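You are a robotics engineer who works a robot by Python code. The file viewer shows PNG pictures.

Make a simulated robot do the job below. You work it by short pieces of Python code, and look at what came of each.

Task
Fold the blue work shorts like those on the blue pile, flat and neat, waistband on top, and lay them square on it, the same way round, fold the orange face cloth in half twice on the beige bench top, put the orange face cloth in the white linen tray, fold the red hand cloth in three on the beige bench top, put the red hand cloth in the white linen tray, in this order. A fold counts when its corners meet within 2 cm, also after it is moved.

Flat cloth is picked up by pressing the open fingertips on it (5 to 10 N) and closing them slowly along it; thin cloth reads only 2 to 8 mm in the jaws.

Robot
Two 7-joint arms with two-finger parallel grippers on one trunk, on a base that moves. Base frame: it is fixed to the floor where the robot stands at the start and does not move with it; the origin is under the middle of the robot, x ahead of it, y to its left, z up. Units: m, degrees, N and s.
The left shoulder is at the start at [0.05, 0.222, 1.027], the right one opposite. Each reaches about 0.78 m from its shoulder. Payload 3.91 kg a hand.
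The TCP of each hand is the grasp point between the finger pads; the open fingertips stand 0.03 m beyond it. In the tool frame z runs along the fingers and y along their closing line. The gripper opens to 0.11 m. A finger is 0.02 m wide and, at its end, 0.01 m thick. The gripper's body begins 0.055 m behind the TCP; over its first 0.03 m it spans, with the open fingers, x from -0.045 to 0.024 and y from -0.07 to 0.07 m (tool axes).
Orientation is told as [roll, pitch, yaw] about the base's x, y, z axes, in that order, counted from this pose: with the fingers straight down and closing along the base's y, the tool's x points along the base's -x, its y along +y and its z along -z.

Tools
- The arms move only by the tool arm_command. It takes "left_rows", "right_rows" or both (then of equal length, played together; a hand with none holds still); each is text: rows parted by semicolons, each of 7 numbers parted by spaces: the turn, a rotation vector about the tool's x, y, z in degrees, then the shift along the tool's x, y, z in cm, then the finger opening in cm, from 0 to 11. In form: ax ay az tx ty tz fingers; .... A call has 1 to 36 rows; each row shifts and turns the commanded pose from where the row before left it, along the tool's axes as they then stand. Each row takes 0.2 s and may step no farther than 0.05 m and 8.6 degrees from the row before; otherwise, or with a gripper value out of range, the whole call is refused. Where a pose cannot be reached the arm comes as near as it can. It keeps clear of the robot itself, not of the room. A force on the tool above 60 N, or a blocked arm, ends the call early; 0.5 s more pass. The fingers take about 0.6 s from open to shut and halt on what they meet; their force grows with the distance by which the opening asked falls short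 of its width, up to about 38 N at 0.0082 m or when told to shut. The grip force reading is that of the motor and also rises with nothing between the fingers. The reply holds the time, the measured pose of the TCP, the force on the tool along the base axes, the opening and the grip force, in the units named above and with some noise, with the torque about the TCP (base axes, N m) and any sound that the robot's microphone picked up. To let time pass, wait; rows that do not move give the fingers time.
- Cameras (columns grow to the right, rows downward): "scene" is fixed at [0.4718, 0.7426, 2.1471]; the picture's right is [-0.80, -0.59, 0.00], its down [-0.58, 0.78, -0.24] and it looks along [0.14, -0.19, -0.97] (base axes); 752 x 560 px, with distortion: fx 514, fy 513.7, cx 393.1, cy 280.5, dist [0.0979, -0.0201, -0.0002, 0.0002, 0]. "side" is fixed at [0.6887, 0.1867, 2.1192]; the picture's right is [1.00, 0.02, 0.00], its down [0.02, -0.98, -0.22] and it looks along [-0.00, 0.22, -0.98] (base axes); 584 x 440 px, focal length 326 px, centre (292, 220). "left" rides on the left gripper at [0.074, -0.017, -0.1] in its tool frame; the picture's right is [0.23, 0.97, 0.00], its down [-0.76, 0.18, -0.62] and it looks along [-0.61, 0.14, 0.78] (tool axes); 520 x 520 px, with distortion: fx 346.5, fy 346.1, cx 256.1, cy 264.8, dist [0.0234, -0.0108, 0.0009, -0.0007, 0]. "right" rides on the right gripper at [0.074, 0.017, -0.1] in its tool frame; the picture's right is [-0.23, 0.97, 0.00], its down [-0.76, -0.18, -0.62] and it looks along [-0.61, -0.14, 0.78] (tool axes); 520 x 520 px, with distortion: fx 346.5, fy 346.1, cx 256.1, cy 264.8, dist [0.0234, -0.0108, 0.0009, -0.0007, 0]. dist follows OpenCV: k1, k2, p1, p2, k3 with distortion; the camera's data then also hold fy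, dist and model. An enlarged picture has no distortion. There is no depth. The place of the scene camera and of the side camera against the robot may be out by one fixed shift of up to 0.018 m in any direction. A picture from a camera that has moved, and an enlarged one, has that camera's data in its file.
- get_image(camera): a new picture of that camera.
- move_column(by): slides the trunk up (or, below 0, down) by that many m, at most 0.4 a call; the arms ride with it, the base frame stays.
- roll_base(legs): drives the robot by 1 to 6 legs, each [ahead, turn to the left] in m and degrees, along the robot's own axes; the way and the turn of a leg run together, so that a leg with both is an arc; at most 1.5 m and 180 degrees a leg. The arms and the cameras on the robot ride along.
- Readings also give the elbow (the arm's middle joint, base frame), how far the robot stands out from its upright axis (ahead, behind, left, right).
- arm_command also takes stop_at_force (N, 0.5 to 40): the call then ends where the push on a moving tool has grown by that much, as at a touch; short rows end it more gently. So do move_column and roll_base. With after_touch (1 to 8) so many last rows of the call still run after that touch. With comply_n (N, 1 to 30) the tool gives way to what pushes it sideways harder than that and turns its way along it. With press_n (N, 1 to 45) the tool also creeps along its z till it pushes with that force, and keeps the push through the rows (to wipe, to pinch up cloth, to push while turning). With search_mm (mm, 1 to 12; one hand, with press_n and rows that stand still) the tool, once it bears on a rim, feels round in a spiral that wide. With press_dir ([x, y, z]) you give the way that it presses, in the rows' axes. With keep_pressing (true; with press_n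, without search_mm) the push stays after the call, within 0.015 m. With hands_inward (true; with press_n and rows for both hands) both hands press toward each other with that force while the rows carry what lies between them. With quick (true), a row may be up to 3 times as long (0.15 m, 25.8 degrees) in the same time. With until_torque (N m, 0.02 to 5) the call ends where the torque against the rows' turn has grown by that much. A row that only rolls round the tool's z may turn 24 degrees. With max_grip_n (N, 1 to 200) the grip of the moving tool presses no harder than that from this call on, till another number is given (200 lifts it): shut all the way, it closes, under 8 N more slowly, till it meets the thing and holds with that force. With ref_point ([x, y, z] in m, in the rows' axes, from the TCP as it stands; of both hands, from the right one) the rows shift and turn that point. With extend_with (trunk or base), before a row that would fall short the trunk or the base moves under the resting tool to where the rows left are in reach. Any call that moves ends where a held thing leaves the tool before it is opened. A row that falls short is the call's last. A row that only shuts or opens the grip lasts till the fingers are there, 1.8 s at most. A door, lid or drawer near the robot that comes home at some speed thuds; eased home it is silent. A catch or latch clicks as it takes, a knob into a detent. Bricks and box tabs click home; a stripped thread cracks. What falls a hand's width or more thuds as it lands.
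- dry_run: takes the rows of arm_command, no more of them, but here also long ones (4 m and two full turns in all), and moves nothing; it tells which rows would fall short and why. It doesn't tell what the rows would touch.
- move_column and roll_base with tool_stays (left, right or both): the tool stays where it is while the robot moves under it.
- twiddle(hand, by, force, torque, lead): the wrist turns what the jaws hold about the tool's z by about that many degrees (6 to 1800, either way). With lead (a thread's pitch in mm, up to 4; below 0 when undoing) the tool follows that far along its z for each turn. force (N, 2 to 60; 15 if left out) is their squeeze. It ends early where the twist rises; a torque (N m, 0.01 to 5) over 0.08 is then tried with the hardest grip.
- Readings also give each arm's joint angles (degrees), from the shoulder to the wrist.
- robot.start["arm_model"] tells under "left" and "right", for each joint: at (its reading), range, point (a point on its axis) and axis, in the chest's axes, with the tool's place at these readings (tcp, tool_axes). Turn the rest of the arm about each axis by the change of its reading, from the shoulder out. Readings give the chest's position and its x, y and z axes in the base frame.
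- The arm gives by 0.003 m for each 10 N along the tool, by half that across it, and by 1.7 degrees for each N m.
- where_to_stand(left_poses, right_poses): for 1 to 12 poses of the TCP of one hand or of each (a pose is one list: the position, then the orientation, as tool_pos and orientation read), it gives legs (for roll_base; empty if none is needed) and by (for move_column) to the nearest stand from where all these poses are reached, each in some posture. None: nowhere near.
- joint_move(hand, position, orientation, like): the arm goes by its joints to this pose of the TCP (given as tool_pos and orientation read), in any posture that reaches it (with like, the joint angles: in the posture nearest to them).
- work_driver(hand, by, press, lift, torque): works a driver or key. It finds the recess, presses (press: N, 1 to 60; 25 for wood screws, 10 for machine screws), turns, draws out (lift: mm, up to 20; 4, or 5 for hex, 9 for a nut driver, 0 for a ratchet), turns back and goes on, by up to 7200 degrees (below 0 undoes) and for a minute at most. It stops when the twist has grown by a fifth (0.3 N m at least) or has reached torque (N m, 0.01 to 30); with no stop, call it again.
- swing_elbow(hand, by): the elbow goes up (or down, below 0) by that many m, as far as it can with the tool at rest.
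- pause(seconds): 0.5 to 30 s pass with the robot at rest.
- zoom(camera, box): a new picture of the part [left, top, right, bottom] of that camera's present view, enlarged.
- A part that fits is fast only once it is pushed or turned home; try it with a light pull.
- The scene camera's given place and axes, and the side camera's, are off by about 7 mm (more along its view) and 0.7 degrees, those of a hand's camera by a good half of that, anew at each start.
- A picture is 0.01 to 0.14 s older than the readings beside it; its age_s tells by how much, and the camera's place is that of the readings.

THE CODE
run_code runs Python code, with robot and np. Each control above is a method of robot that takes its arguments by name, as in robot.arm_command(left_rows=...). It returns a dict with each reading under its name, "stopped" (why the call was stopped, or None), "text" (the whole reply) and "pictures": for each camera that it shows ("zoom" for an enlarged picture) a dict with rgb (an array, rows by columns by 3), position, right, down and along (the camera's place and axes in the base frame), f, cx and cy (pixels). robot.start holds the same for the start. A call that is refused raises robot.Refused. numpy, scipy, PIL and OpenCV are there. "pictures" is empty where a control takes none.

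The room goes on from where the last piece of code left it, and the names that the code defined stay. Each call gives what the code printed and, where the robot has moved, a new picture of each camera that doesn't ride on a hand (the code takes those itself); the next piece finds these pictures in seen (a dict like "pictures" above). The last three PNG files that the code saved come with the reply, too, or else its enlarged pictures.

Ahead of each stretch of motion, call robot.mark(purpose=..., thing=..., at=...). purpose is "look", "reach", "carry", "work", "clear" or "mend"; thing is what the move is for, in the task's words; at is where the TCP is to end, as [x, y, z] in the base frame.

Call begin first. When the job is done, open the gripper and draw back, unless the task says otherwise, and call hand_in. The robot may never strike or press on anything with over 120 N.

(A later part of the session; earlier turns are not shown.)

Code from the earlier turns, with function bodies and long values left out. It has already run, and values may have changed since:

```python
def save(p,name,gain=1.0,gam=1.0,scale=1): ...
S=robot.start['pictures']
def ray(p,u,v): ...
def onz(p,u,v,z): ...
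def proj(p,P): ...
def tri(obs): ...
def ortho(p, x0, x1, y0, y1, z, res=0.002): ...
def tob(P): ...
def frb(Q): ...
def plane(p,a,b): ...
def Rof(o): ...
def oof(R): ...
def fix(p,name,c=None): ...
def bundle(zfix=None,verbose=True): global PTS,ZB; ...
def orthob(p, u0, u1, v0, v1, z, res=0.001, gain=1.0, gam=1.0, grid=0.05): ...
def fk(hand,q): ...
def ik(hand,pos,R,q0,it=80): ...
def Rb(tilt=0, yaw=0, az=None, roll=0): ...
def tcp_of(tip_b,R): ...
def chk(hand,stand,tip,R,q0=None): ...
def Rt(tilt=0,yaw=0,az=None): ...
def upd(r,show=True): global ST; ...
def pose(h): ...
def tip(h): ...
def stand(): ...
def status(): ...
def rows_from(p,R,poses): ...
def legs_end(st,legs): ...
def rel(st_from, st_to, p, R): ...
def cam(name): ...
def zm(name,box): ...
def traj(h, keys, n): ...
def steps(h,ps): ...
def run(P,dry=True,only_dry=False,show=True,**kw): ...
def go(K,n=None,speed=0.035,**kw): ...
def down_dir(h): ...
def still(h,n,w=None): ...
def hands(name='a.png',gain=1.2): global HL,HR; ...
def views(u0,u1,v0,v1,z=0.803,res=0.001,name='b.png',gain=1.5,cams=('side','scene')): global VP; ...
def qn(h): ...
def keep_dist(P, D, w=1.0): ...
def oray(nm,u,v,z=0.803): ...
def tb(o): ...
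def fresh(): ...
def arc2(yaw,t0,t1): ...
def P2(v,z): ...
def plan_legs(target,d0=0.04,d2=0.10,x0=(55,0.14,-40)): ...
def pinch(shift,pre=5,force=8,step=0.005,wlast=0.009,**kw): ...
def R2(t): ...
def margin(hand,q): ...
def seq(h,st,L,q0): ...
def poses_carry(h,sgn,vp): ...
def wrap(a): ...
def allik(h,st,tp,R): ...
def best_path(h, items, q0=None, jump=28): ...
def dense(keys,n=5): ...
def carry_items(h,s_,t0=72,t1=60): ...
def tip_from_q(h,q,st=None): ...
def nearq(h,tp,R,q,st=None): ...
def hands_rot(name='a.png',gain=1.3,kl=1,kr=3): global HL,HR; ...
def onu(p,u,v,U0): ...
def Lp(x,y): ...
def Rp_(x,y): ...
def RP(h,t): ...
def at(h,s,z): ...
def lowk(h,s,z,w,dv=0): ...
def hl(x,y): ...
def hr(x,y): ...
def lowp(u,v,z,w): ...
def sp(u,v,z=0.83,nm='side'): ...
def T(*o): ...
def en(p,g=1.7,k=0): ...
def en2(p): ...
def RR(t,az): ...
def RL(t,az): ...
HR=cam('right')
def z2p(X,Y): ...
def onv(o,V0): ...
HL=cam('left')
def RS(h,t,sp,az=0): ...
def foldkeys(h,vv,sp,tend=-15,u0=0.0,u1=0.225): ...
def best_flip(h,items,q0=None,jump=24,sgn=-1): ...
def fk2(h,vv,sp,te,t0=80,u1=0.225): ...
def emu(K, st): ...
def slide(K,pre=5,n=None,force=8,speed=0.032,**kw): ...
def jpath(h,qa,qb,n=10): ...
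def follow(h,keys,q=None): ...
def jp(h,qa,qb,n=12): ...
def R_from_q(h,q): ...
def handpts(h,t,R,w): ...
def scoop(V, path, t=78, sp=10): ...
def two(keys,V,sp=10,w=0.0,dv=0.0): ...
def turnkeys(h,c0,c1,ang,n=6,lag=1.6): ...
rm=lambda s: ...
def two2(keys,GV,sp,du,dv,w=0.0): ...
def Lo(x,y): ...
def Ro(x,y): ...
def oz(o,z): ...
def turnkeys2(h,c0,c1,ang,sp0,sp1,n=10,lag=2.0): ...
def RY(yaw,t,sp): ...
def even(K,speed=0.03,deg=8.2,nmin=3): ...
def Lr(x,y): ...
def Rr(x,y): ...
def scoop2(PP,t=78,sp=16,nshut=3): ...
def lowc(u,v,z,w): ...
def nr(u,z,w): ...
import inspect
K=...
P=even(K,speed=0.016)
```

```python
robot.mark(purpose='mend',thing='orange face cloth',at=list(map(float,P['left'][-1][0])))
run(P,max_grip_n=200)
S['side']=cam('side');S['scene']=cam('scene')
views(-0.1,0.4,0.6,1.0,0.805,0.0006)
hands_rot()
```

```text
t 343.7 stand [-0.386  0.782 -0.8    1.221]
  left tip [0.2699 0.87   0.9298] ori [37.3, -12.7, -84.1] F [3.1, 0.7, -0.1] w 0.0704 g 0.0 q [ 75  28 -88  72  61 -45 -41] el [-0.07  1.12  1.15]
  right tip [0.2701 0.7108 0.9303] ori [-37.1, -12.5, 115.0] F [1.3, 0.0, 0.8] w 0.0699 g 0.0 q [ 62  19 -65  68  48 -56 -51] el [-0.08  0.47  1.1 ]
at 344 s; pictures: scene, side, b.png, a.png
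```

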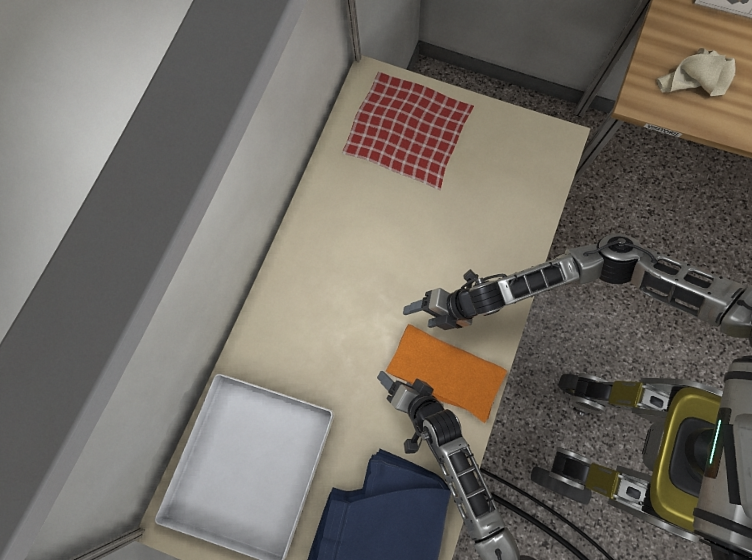

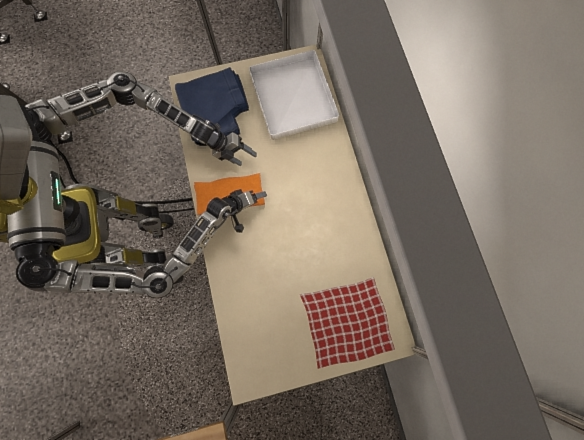

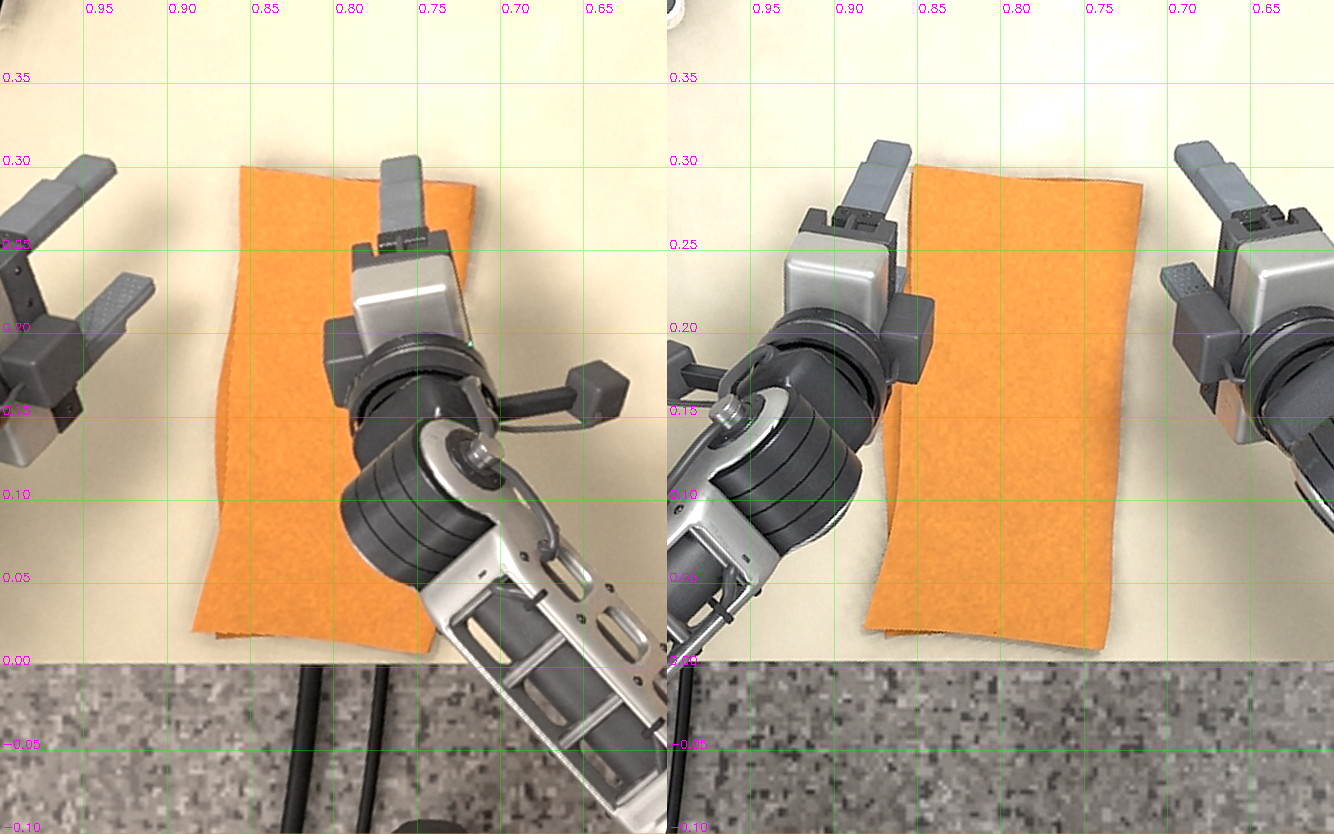

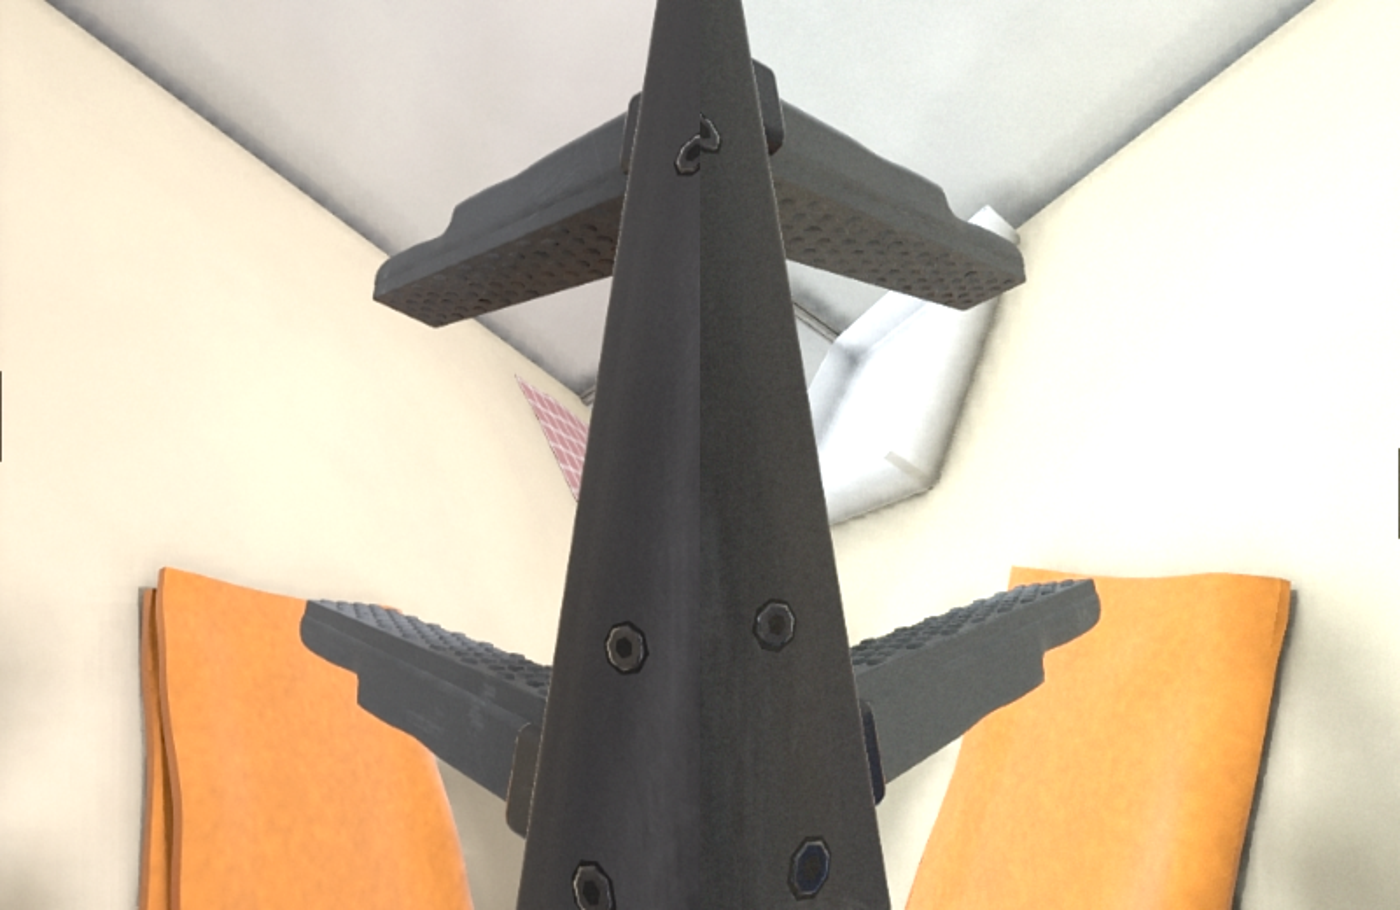

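```python
FL,FR=fix(HL,'left'),fix(HR,'right')
print('T inner',oz(Lr(165,568),0.808),'T outer',oz(Lr(145,589),0.8035))
print('T fold',oz(Rr(1290,581),0.807))
views(-0.02,0.32,0.70,0.92,0.805,0.00035)
```

```text
T inner [0.3008 0.8482 0.808 ] T outer [0.2942 0.8539 0.8035]
T fold [0.289  0.7117 0.807 ]
at 344 s; pictures: b.png
```

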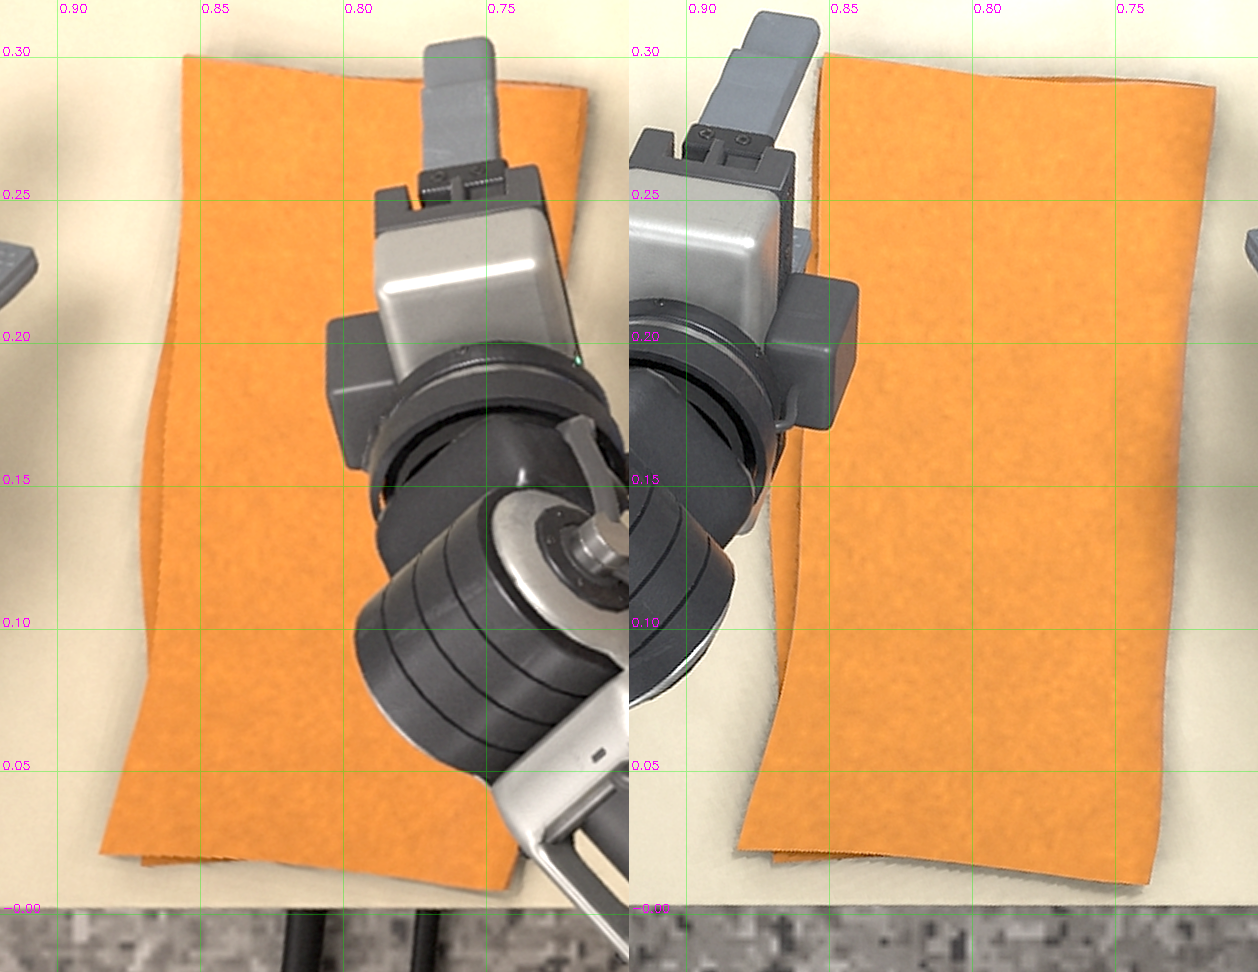

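```python
c0=np.array([0.105,0.796]);c1=np.array([0.065,0.796])
def r2(a): a=np.radians(a);return np.array([[np.cos(a),-np.sin(a)],[np.sin(a),np.cos(a)]])
p0={'left':c0+r2(-5)@[0,0.045],'right':c0+r2(-5)@[0,-0.045]}
K={h:[(0.75,np.r_[p0[h]+[0.012,0.004 if h=='left' else -0.004],0.852],RS(h,5,16,-5),0.08),(1,np.r_[p0[h],0.816],RS(h,0,16,-5),0.08)] for h in p0}
P=even(K,speed=0.03)
run(P,only_dry=True)
```

```text
DRY: every row is in reach {'left': array([0.027, 6.936]), 'right': array([0.027, 6.904])}
at 344 s; pictures: scene, side
```

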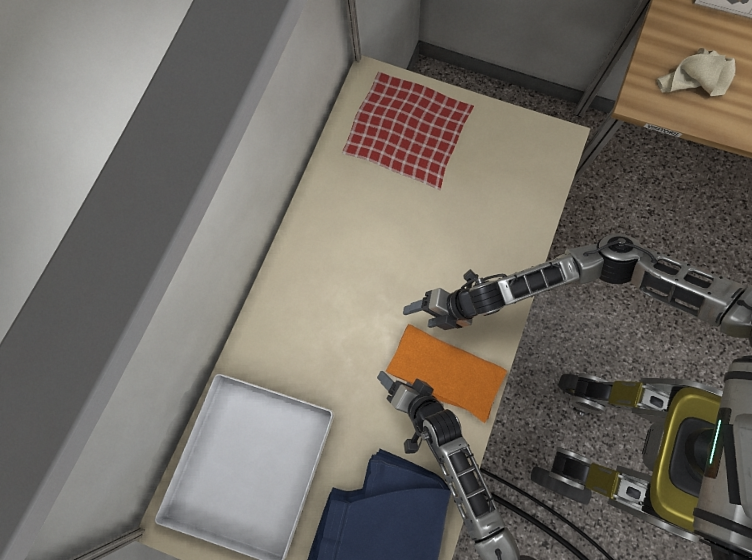

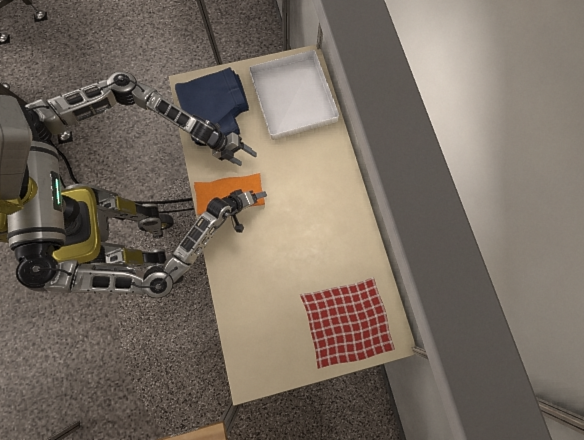

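```python
robot.mark(purpose='reach',thing='orange face cloth',at=list(map(float,P['left'][-1][0])))
run(P)
hands_rot()
print(down_dir('left'),down_dir('right'))
```

```text
t 346.0 stand [-0.386  0.782 -0.8    1.221]
  left tip [0.1077 0.8404 0.8165] ori [-0.1, -16.2, -79.6] F [1.3, 0.4, 0.2] w 0.0805 g 0.1 q [ 66  24 -89  72  84 -64 -48] el [-0.08  1.1   1.11]
  right tip [0.1008 0.7513 0.8157] ori [0.3, -16.5, 100.4] F [0.4, -0.5, 1.1] w 0.0798 g 0.1 q [ 51  17 -65  73  62 -76 -39] el [-0.11  0.49  1.05]
[0.2789911060392292, 0.0016760278092050052, 0.9602922230663904] [0.28401534470392265, -0.005020345452621144, 0.9588065916045052]
at 346 s; pictures: scene, side, a.png
```

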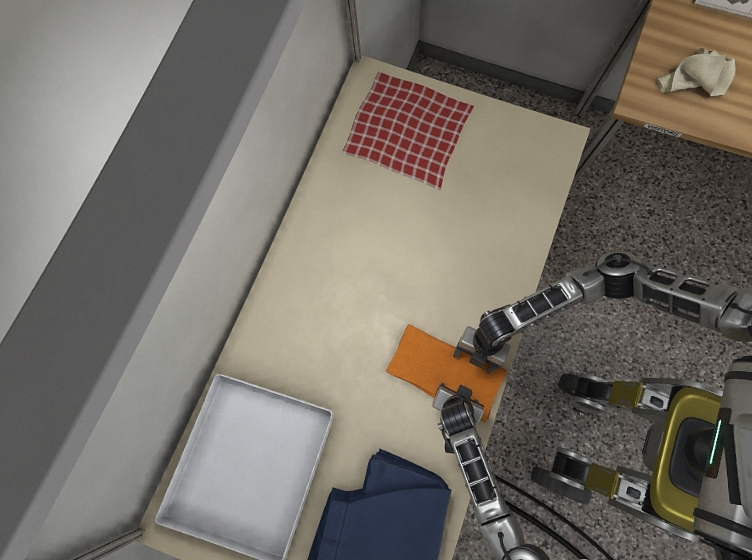

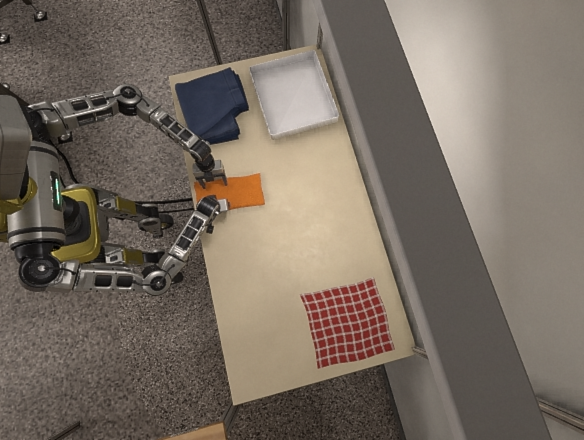

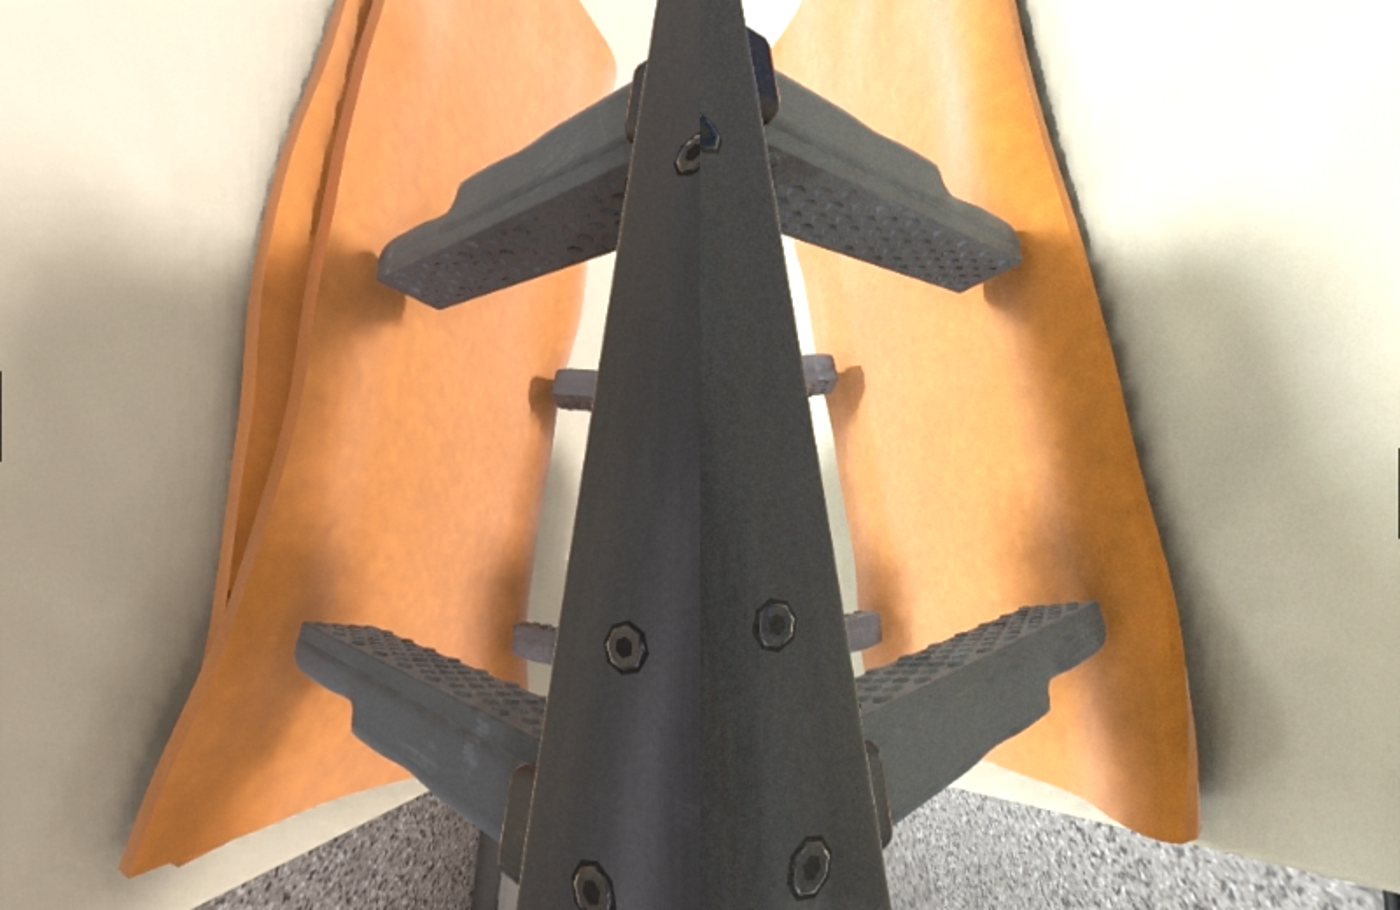

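```python
K={h:[(1,np.r_[c1+[0,0.045 if h=='left' else -0.045],tip(h)[2]],RS(h,0,16,0),0.08)] for h in p0}
robot.mark(purpose='mend',thing='orange face cloth',at=list(map(float,tcp_of(np.array(K['left'][0][1]),K['left'][0][2]))))
slide(K,pre=5,n=5,force=7)
hands_rot()
S['side']=cam('side');S['scene']=cam('scene')
views(-0.06,0.28,0.69,0.91,0.805,0.00035)
```

```text
t 348.7 stand [-0.386  0.782 -0.8    1.221]
  left tip [0.0671 0.8406 0.8075] ori [0.0, -15.8, -74.8] F [3.9, 0.3, 7.2] w 0.08 g 0.1 q [ 64  29 -91  84  77 -61 -34] el [-0.09  1.13  1.1 ]
  right tip [0.0663 0.7512 0.8086] ori [-0.3, -15.9, 105.5] F [2.2, 0.3, 6.9] w 0.0798 g 0.1 q [ 48  20 -67  81  60 -76 -39] el [-0.12  0.47  1.04]
at 349 s; pictures: scene, side, a.png, b.png
```

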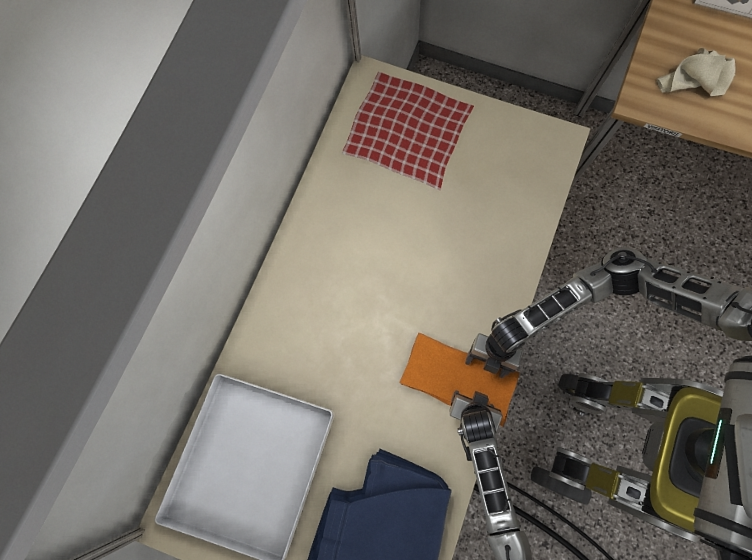

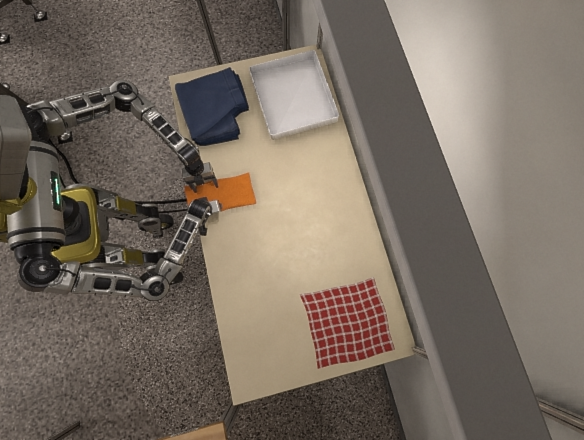

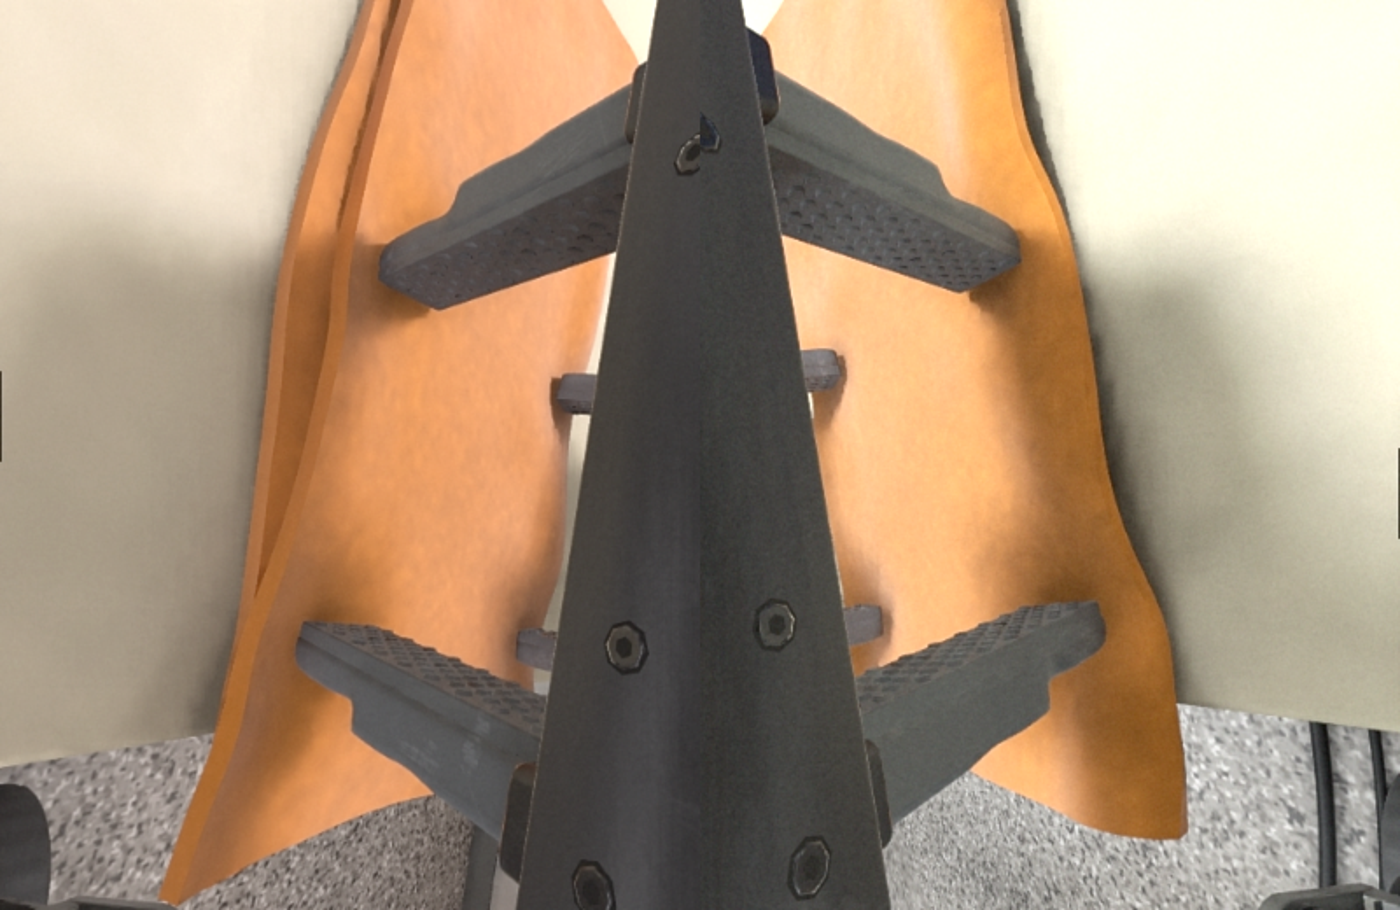

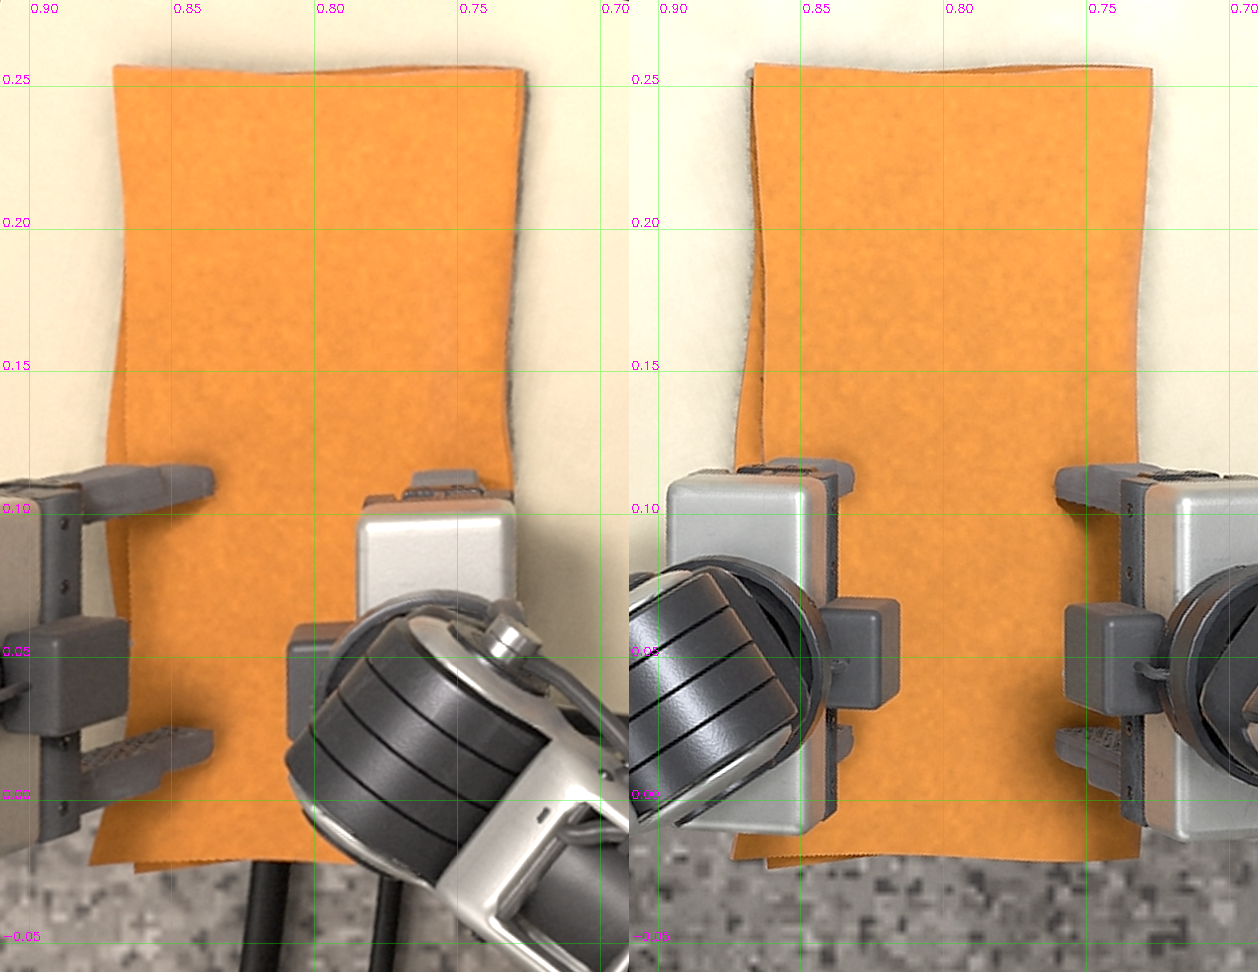

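```python
K={h:[(1,tip(h)+[-0.0065,0,0],pose(h)[1],0.08)] for h in p0}
slide(K,pre=1,n=2,force=7)
VS={'left':(0.845,0.893,0.896,0.849),'right':(0.747,0.714,0.711,0.752)}
K={h:[(0.15,[0.058,v[0],0.827],RS(h,4,16),0.08),(0.52,[0.010,v[1],0.847],RS(h,45,16),0.075),(0.80,[-0.012,v[2],0.806],RS(h,75,16),0.07),(1,[-0.007,v[3],0.801],RS(h,78,16),0.07)] for h,v in VS.items()}
P=even(K,speed=0.022)
print(len(P['left']))
for h in P:
    for p,R,w in P[h]:
        t_=p+0.03*R[:,2];a=tob(t_+R[:,1]*(w/2+0.01));b=tob(t_-R[:,1]*(w/2+0.01))
        print(h,(a if a[2]<b[2] else b).round(3))
run(P,only_dry=True)
```

```text
t 349.8 stand [-0.386  0.782 -0.8    1.221]
  left tip [0.0608 0.8408 0.8076] ori [0.1, -15.8, -74.8] F [4.3, 0.1, 6.0] w 0.08 g 0.1 q [ 64  30 -91  86  76 -61 -33] el [-0.09  1.13  1.1 ]
  right tip [0.0603 0.7519 0.8085] ori [-0.3, -15.9, 105.6] F [2.8, 0.7, 5.2] w 0.0798 g 0.1 q [ 48  20 -67  83  60 -77 -38] el [-0.12  0.47  1.03]
13
left [0.01  0.842 0.817]
left [0.007 0.848 0.823]
left [0.001 0.858 0.822]
left [-0.007  0.87   0.821]
left [-0.016  0.882  0.819]
left [-0.022  0.891  0.816]
left [-0.025  0.894  0.81 ]
left [-0.027  0.895  0.795]
left [-0.028  0.896  0.777]
left [-0.025  0.896  0.764]
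left [-0.022  0.881  0.759]
left [-0.019  0.86   0.757]
left [-0.016  0.849  0.757]
right [0.01  0.75  0.817]
right [0.007 0.745 0.823]
right [0.001 0.738 0.822]
right [-0.007  0.729  0.82 ]
right [-0.015  0.721  0.818]
right [-0.022  0.715  0.816]
right [-0.025  0.713  0.81 ]
right [-0.027  0.712  0.795]
right [-0.028  0.711  0.777]
right [-0.025  0.711  0.764]
right [-0.022  0.724  0.759]
right [-0.019  0.743  0.757]
right [-0.016  0.752  0.757]
DRY: every row is in reach {'left': array([0.022, 8.039]), 'right': array([0.021, 8.039])}
at 350 s; pictures: scene, side
```

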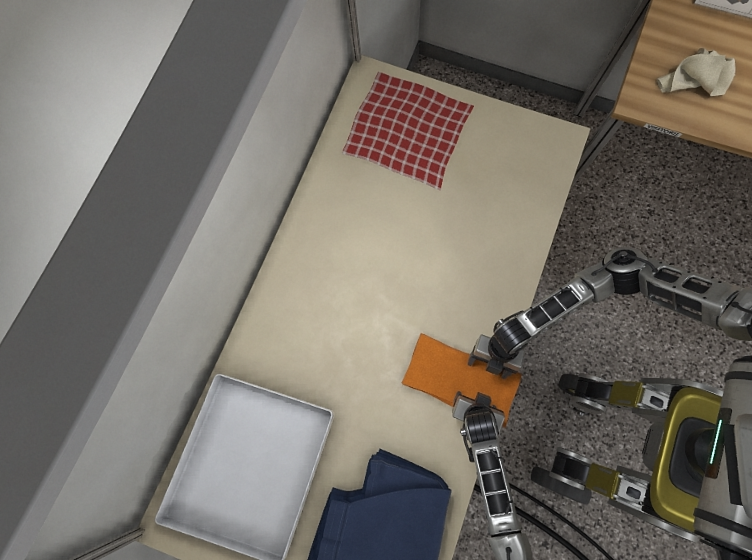

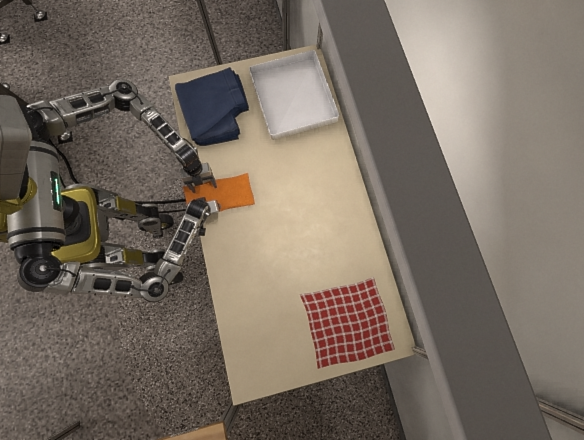

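```python
K={h:[(0.15,[0.058,v[0],0.830],RS(h,4,16),0.08),(0.52,[0.010,v[1],0.851],RS(h,45,16),0.075),(0.80,[-0.012,v[2],0.806],RS(h,75,16),0.07),(1,[-0.007,v[3],0.801],RS(h,78,16),0.07)] for h,v in VS.items()}
P=even(K,speed=0.022)
robot.mark(purpose='reach',thing='orange face cloth',at=list(map(float,P['left'][-1][0])))
run(P)
hands_rot()
S['side']=cam('side');S['scene']=cam('scene')
views(-0.06,0.28,0.69,0.91,0.805,0.00035)
```

```text
t 352.8 stand [-0.385  0.782 -0.8    1.221]
  left tip [-0.0084  0.8488  0.7978] ori [78.0, -3.5, -90.2] F [2.9, 0.8, -1.2] w 0.0704 g 0.1 q [ 24  35 -99 100 -65 -69  28] el [-0.23  1.16  0.99]
  right tip [-0.009   0.7516  0.7973] ori [-78.5, -3.2, 120.9] F [0.8, -0.4, 3.9] w 0.0708 g 0.0 q [ 10  28 -81  96 -73 -58  19] el [-0.29  0.44  0.96]
at 353 s; pictures: scene, side, a.png, b.png
```

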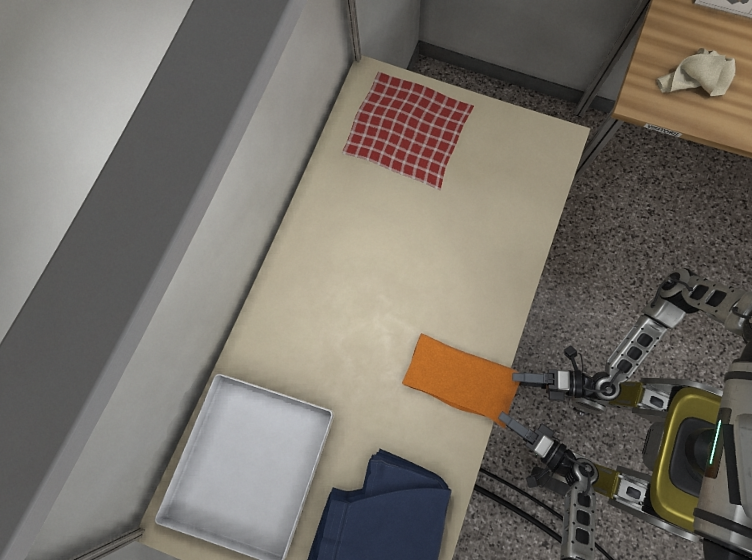

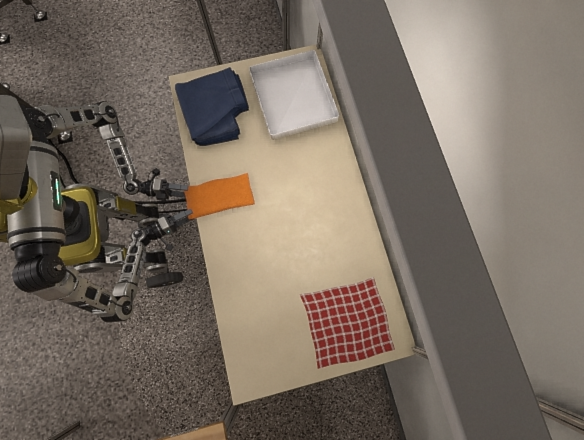

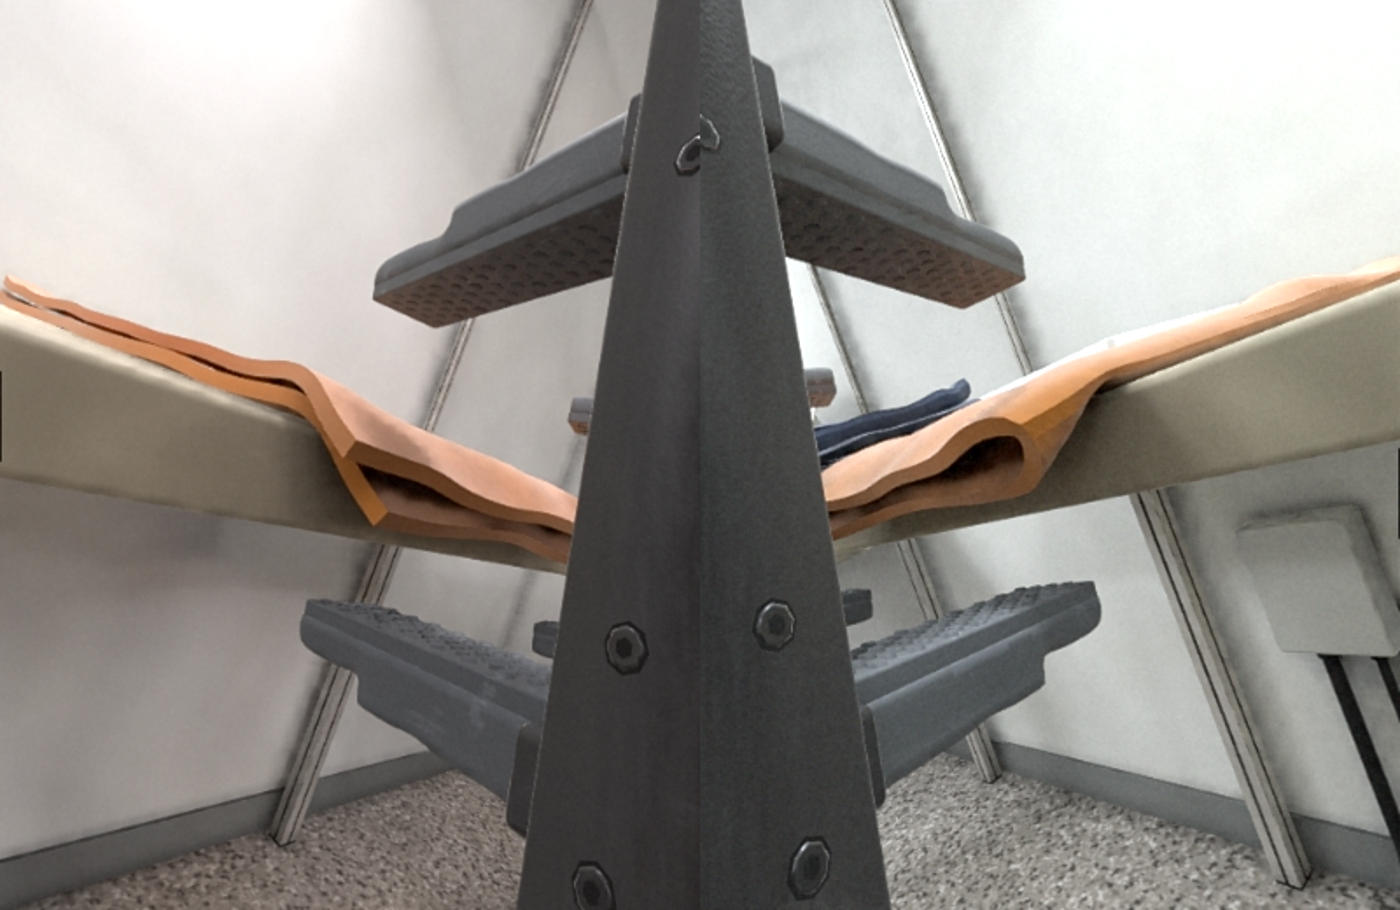

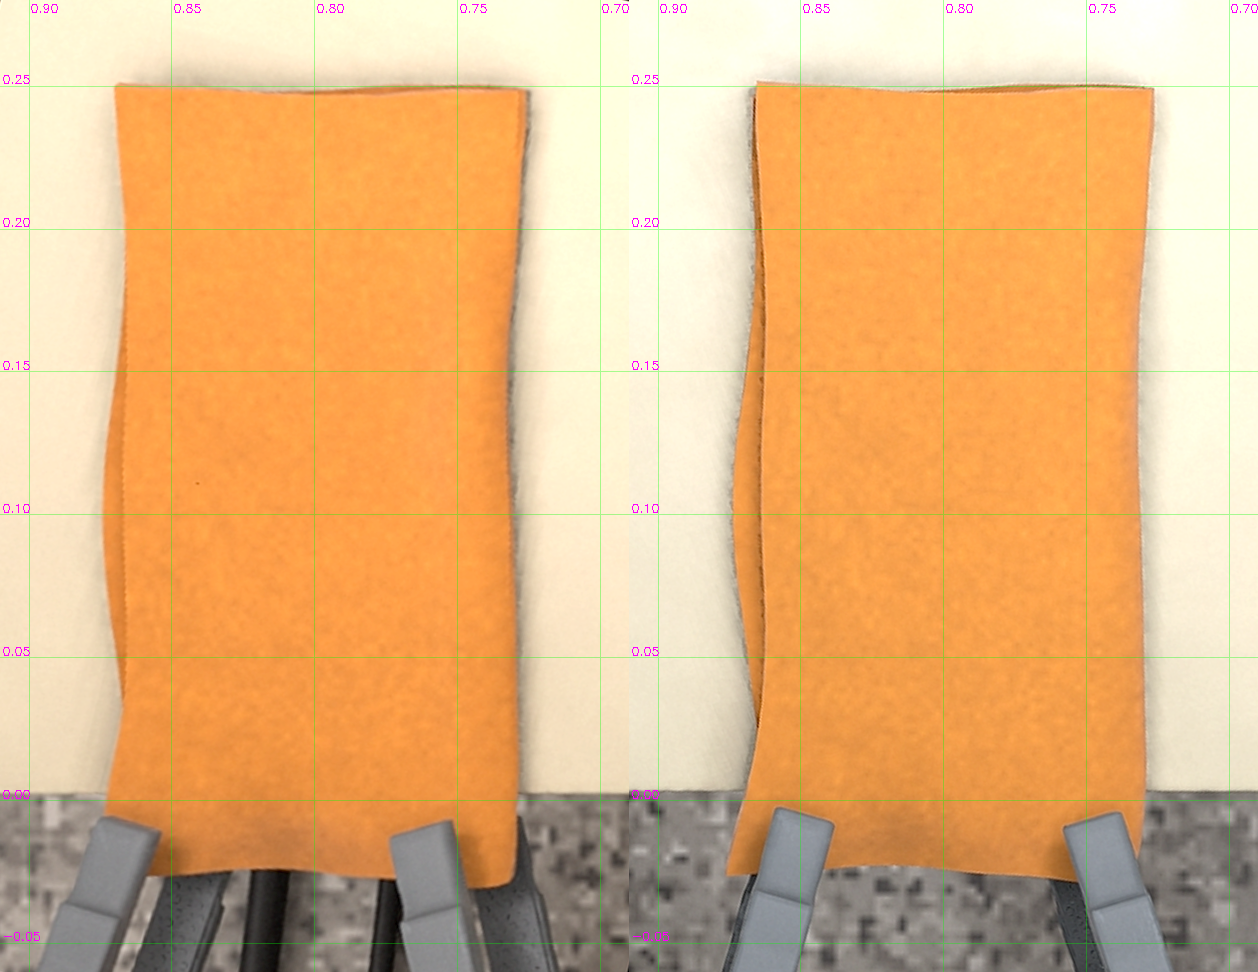

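```python
path=[(-0.011,0.772,0.060),(-0.008,0.781,0.046),(-0.007,0.790,0.032),(-0.007,0.797,0.019),(-0.007,0.801,0.010)]
robot.mark(purpose='reach',thing='orange face cloth',at=list(map(float,tcp_of(np.array([-0.006,0.849,0.805]),RS('left',78,16)))))
scoop2({'left':[(u,0.849,z,w) for u,z,w in path],'right':[(u,0.751,z,w) for u,z,w in path]})
hands_rot()
S['side']=cam('side');S['scene']=cam('scene')
views(-0.06,0.28,0.69,0.91,0.805,0.00035)
```

```text
t 355.4 stand [-0.385  0.782 -0.8    1.221]
  left tip [-0.0057  0.8494  0.8057] ori [78.4, -3.1, -90.3] F [4.2, -0.2, -1.2] w 0.0048 g 38.6 q [ 25  36 -99 102 -65 -69  26] el [-0.23  1.16  0.99]
  right tip [-0.0052  0.7511  0.8057] ori [-78.5, -3.2, 121.0] F [1.6, -0.3, 2.0] w 0.0051 g 38.1 q [ 11  29 -80  98 -72 -57  17] el [-0.29  0.43  0.96]
at 355 s; pictures: scene, side, a.png, b.png
```

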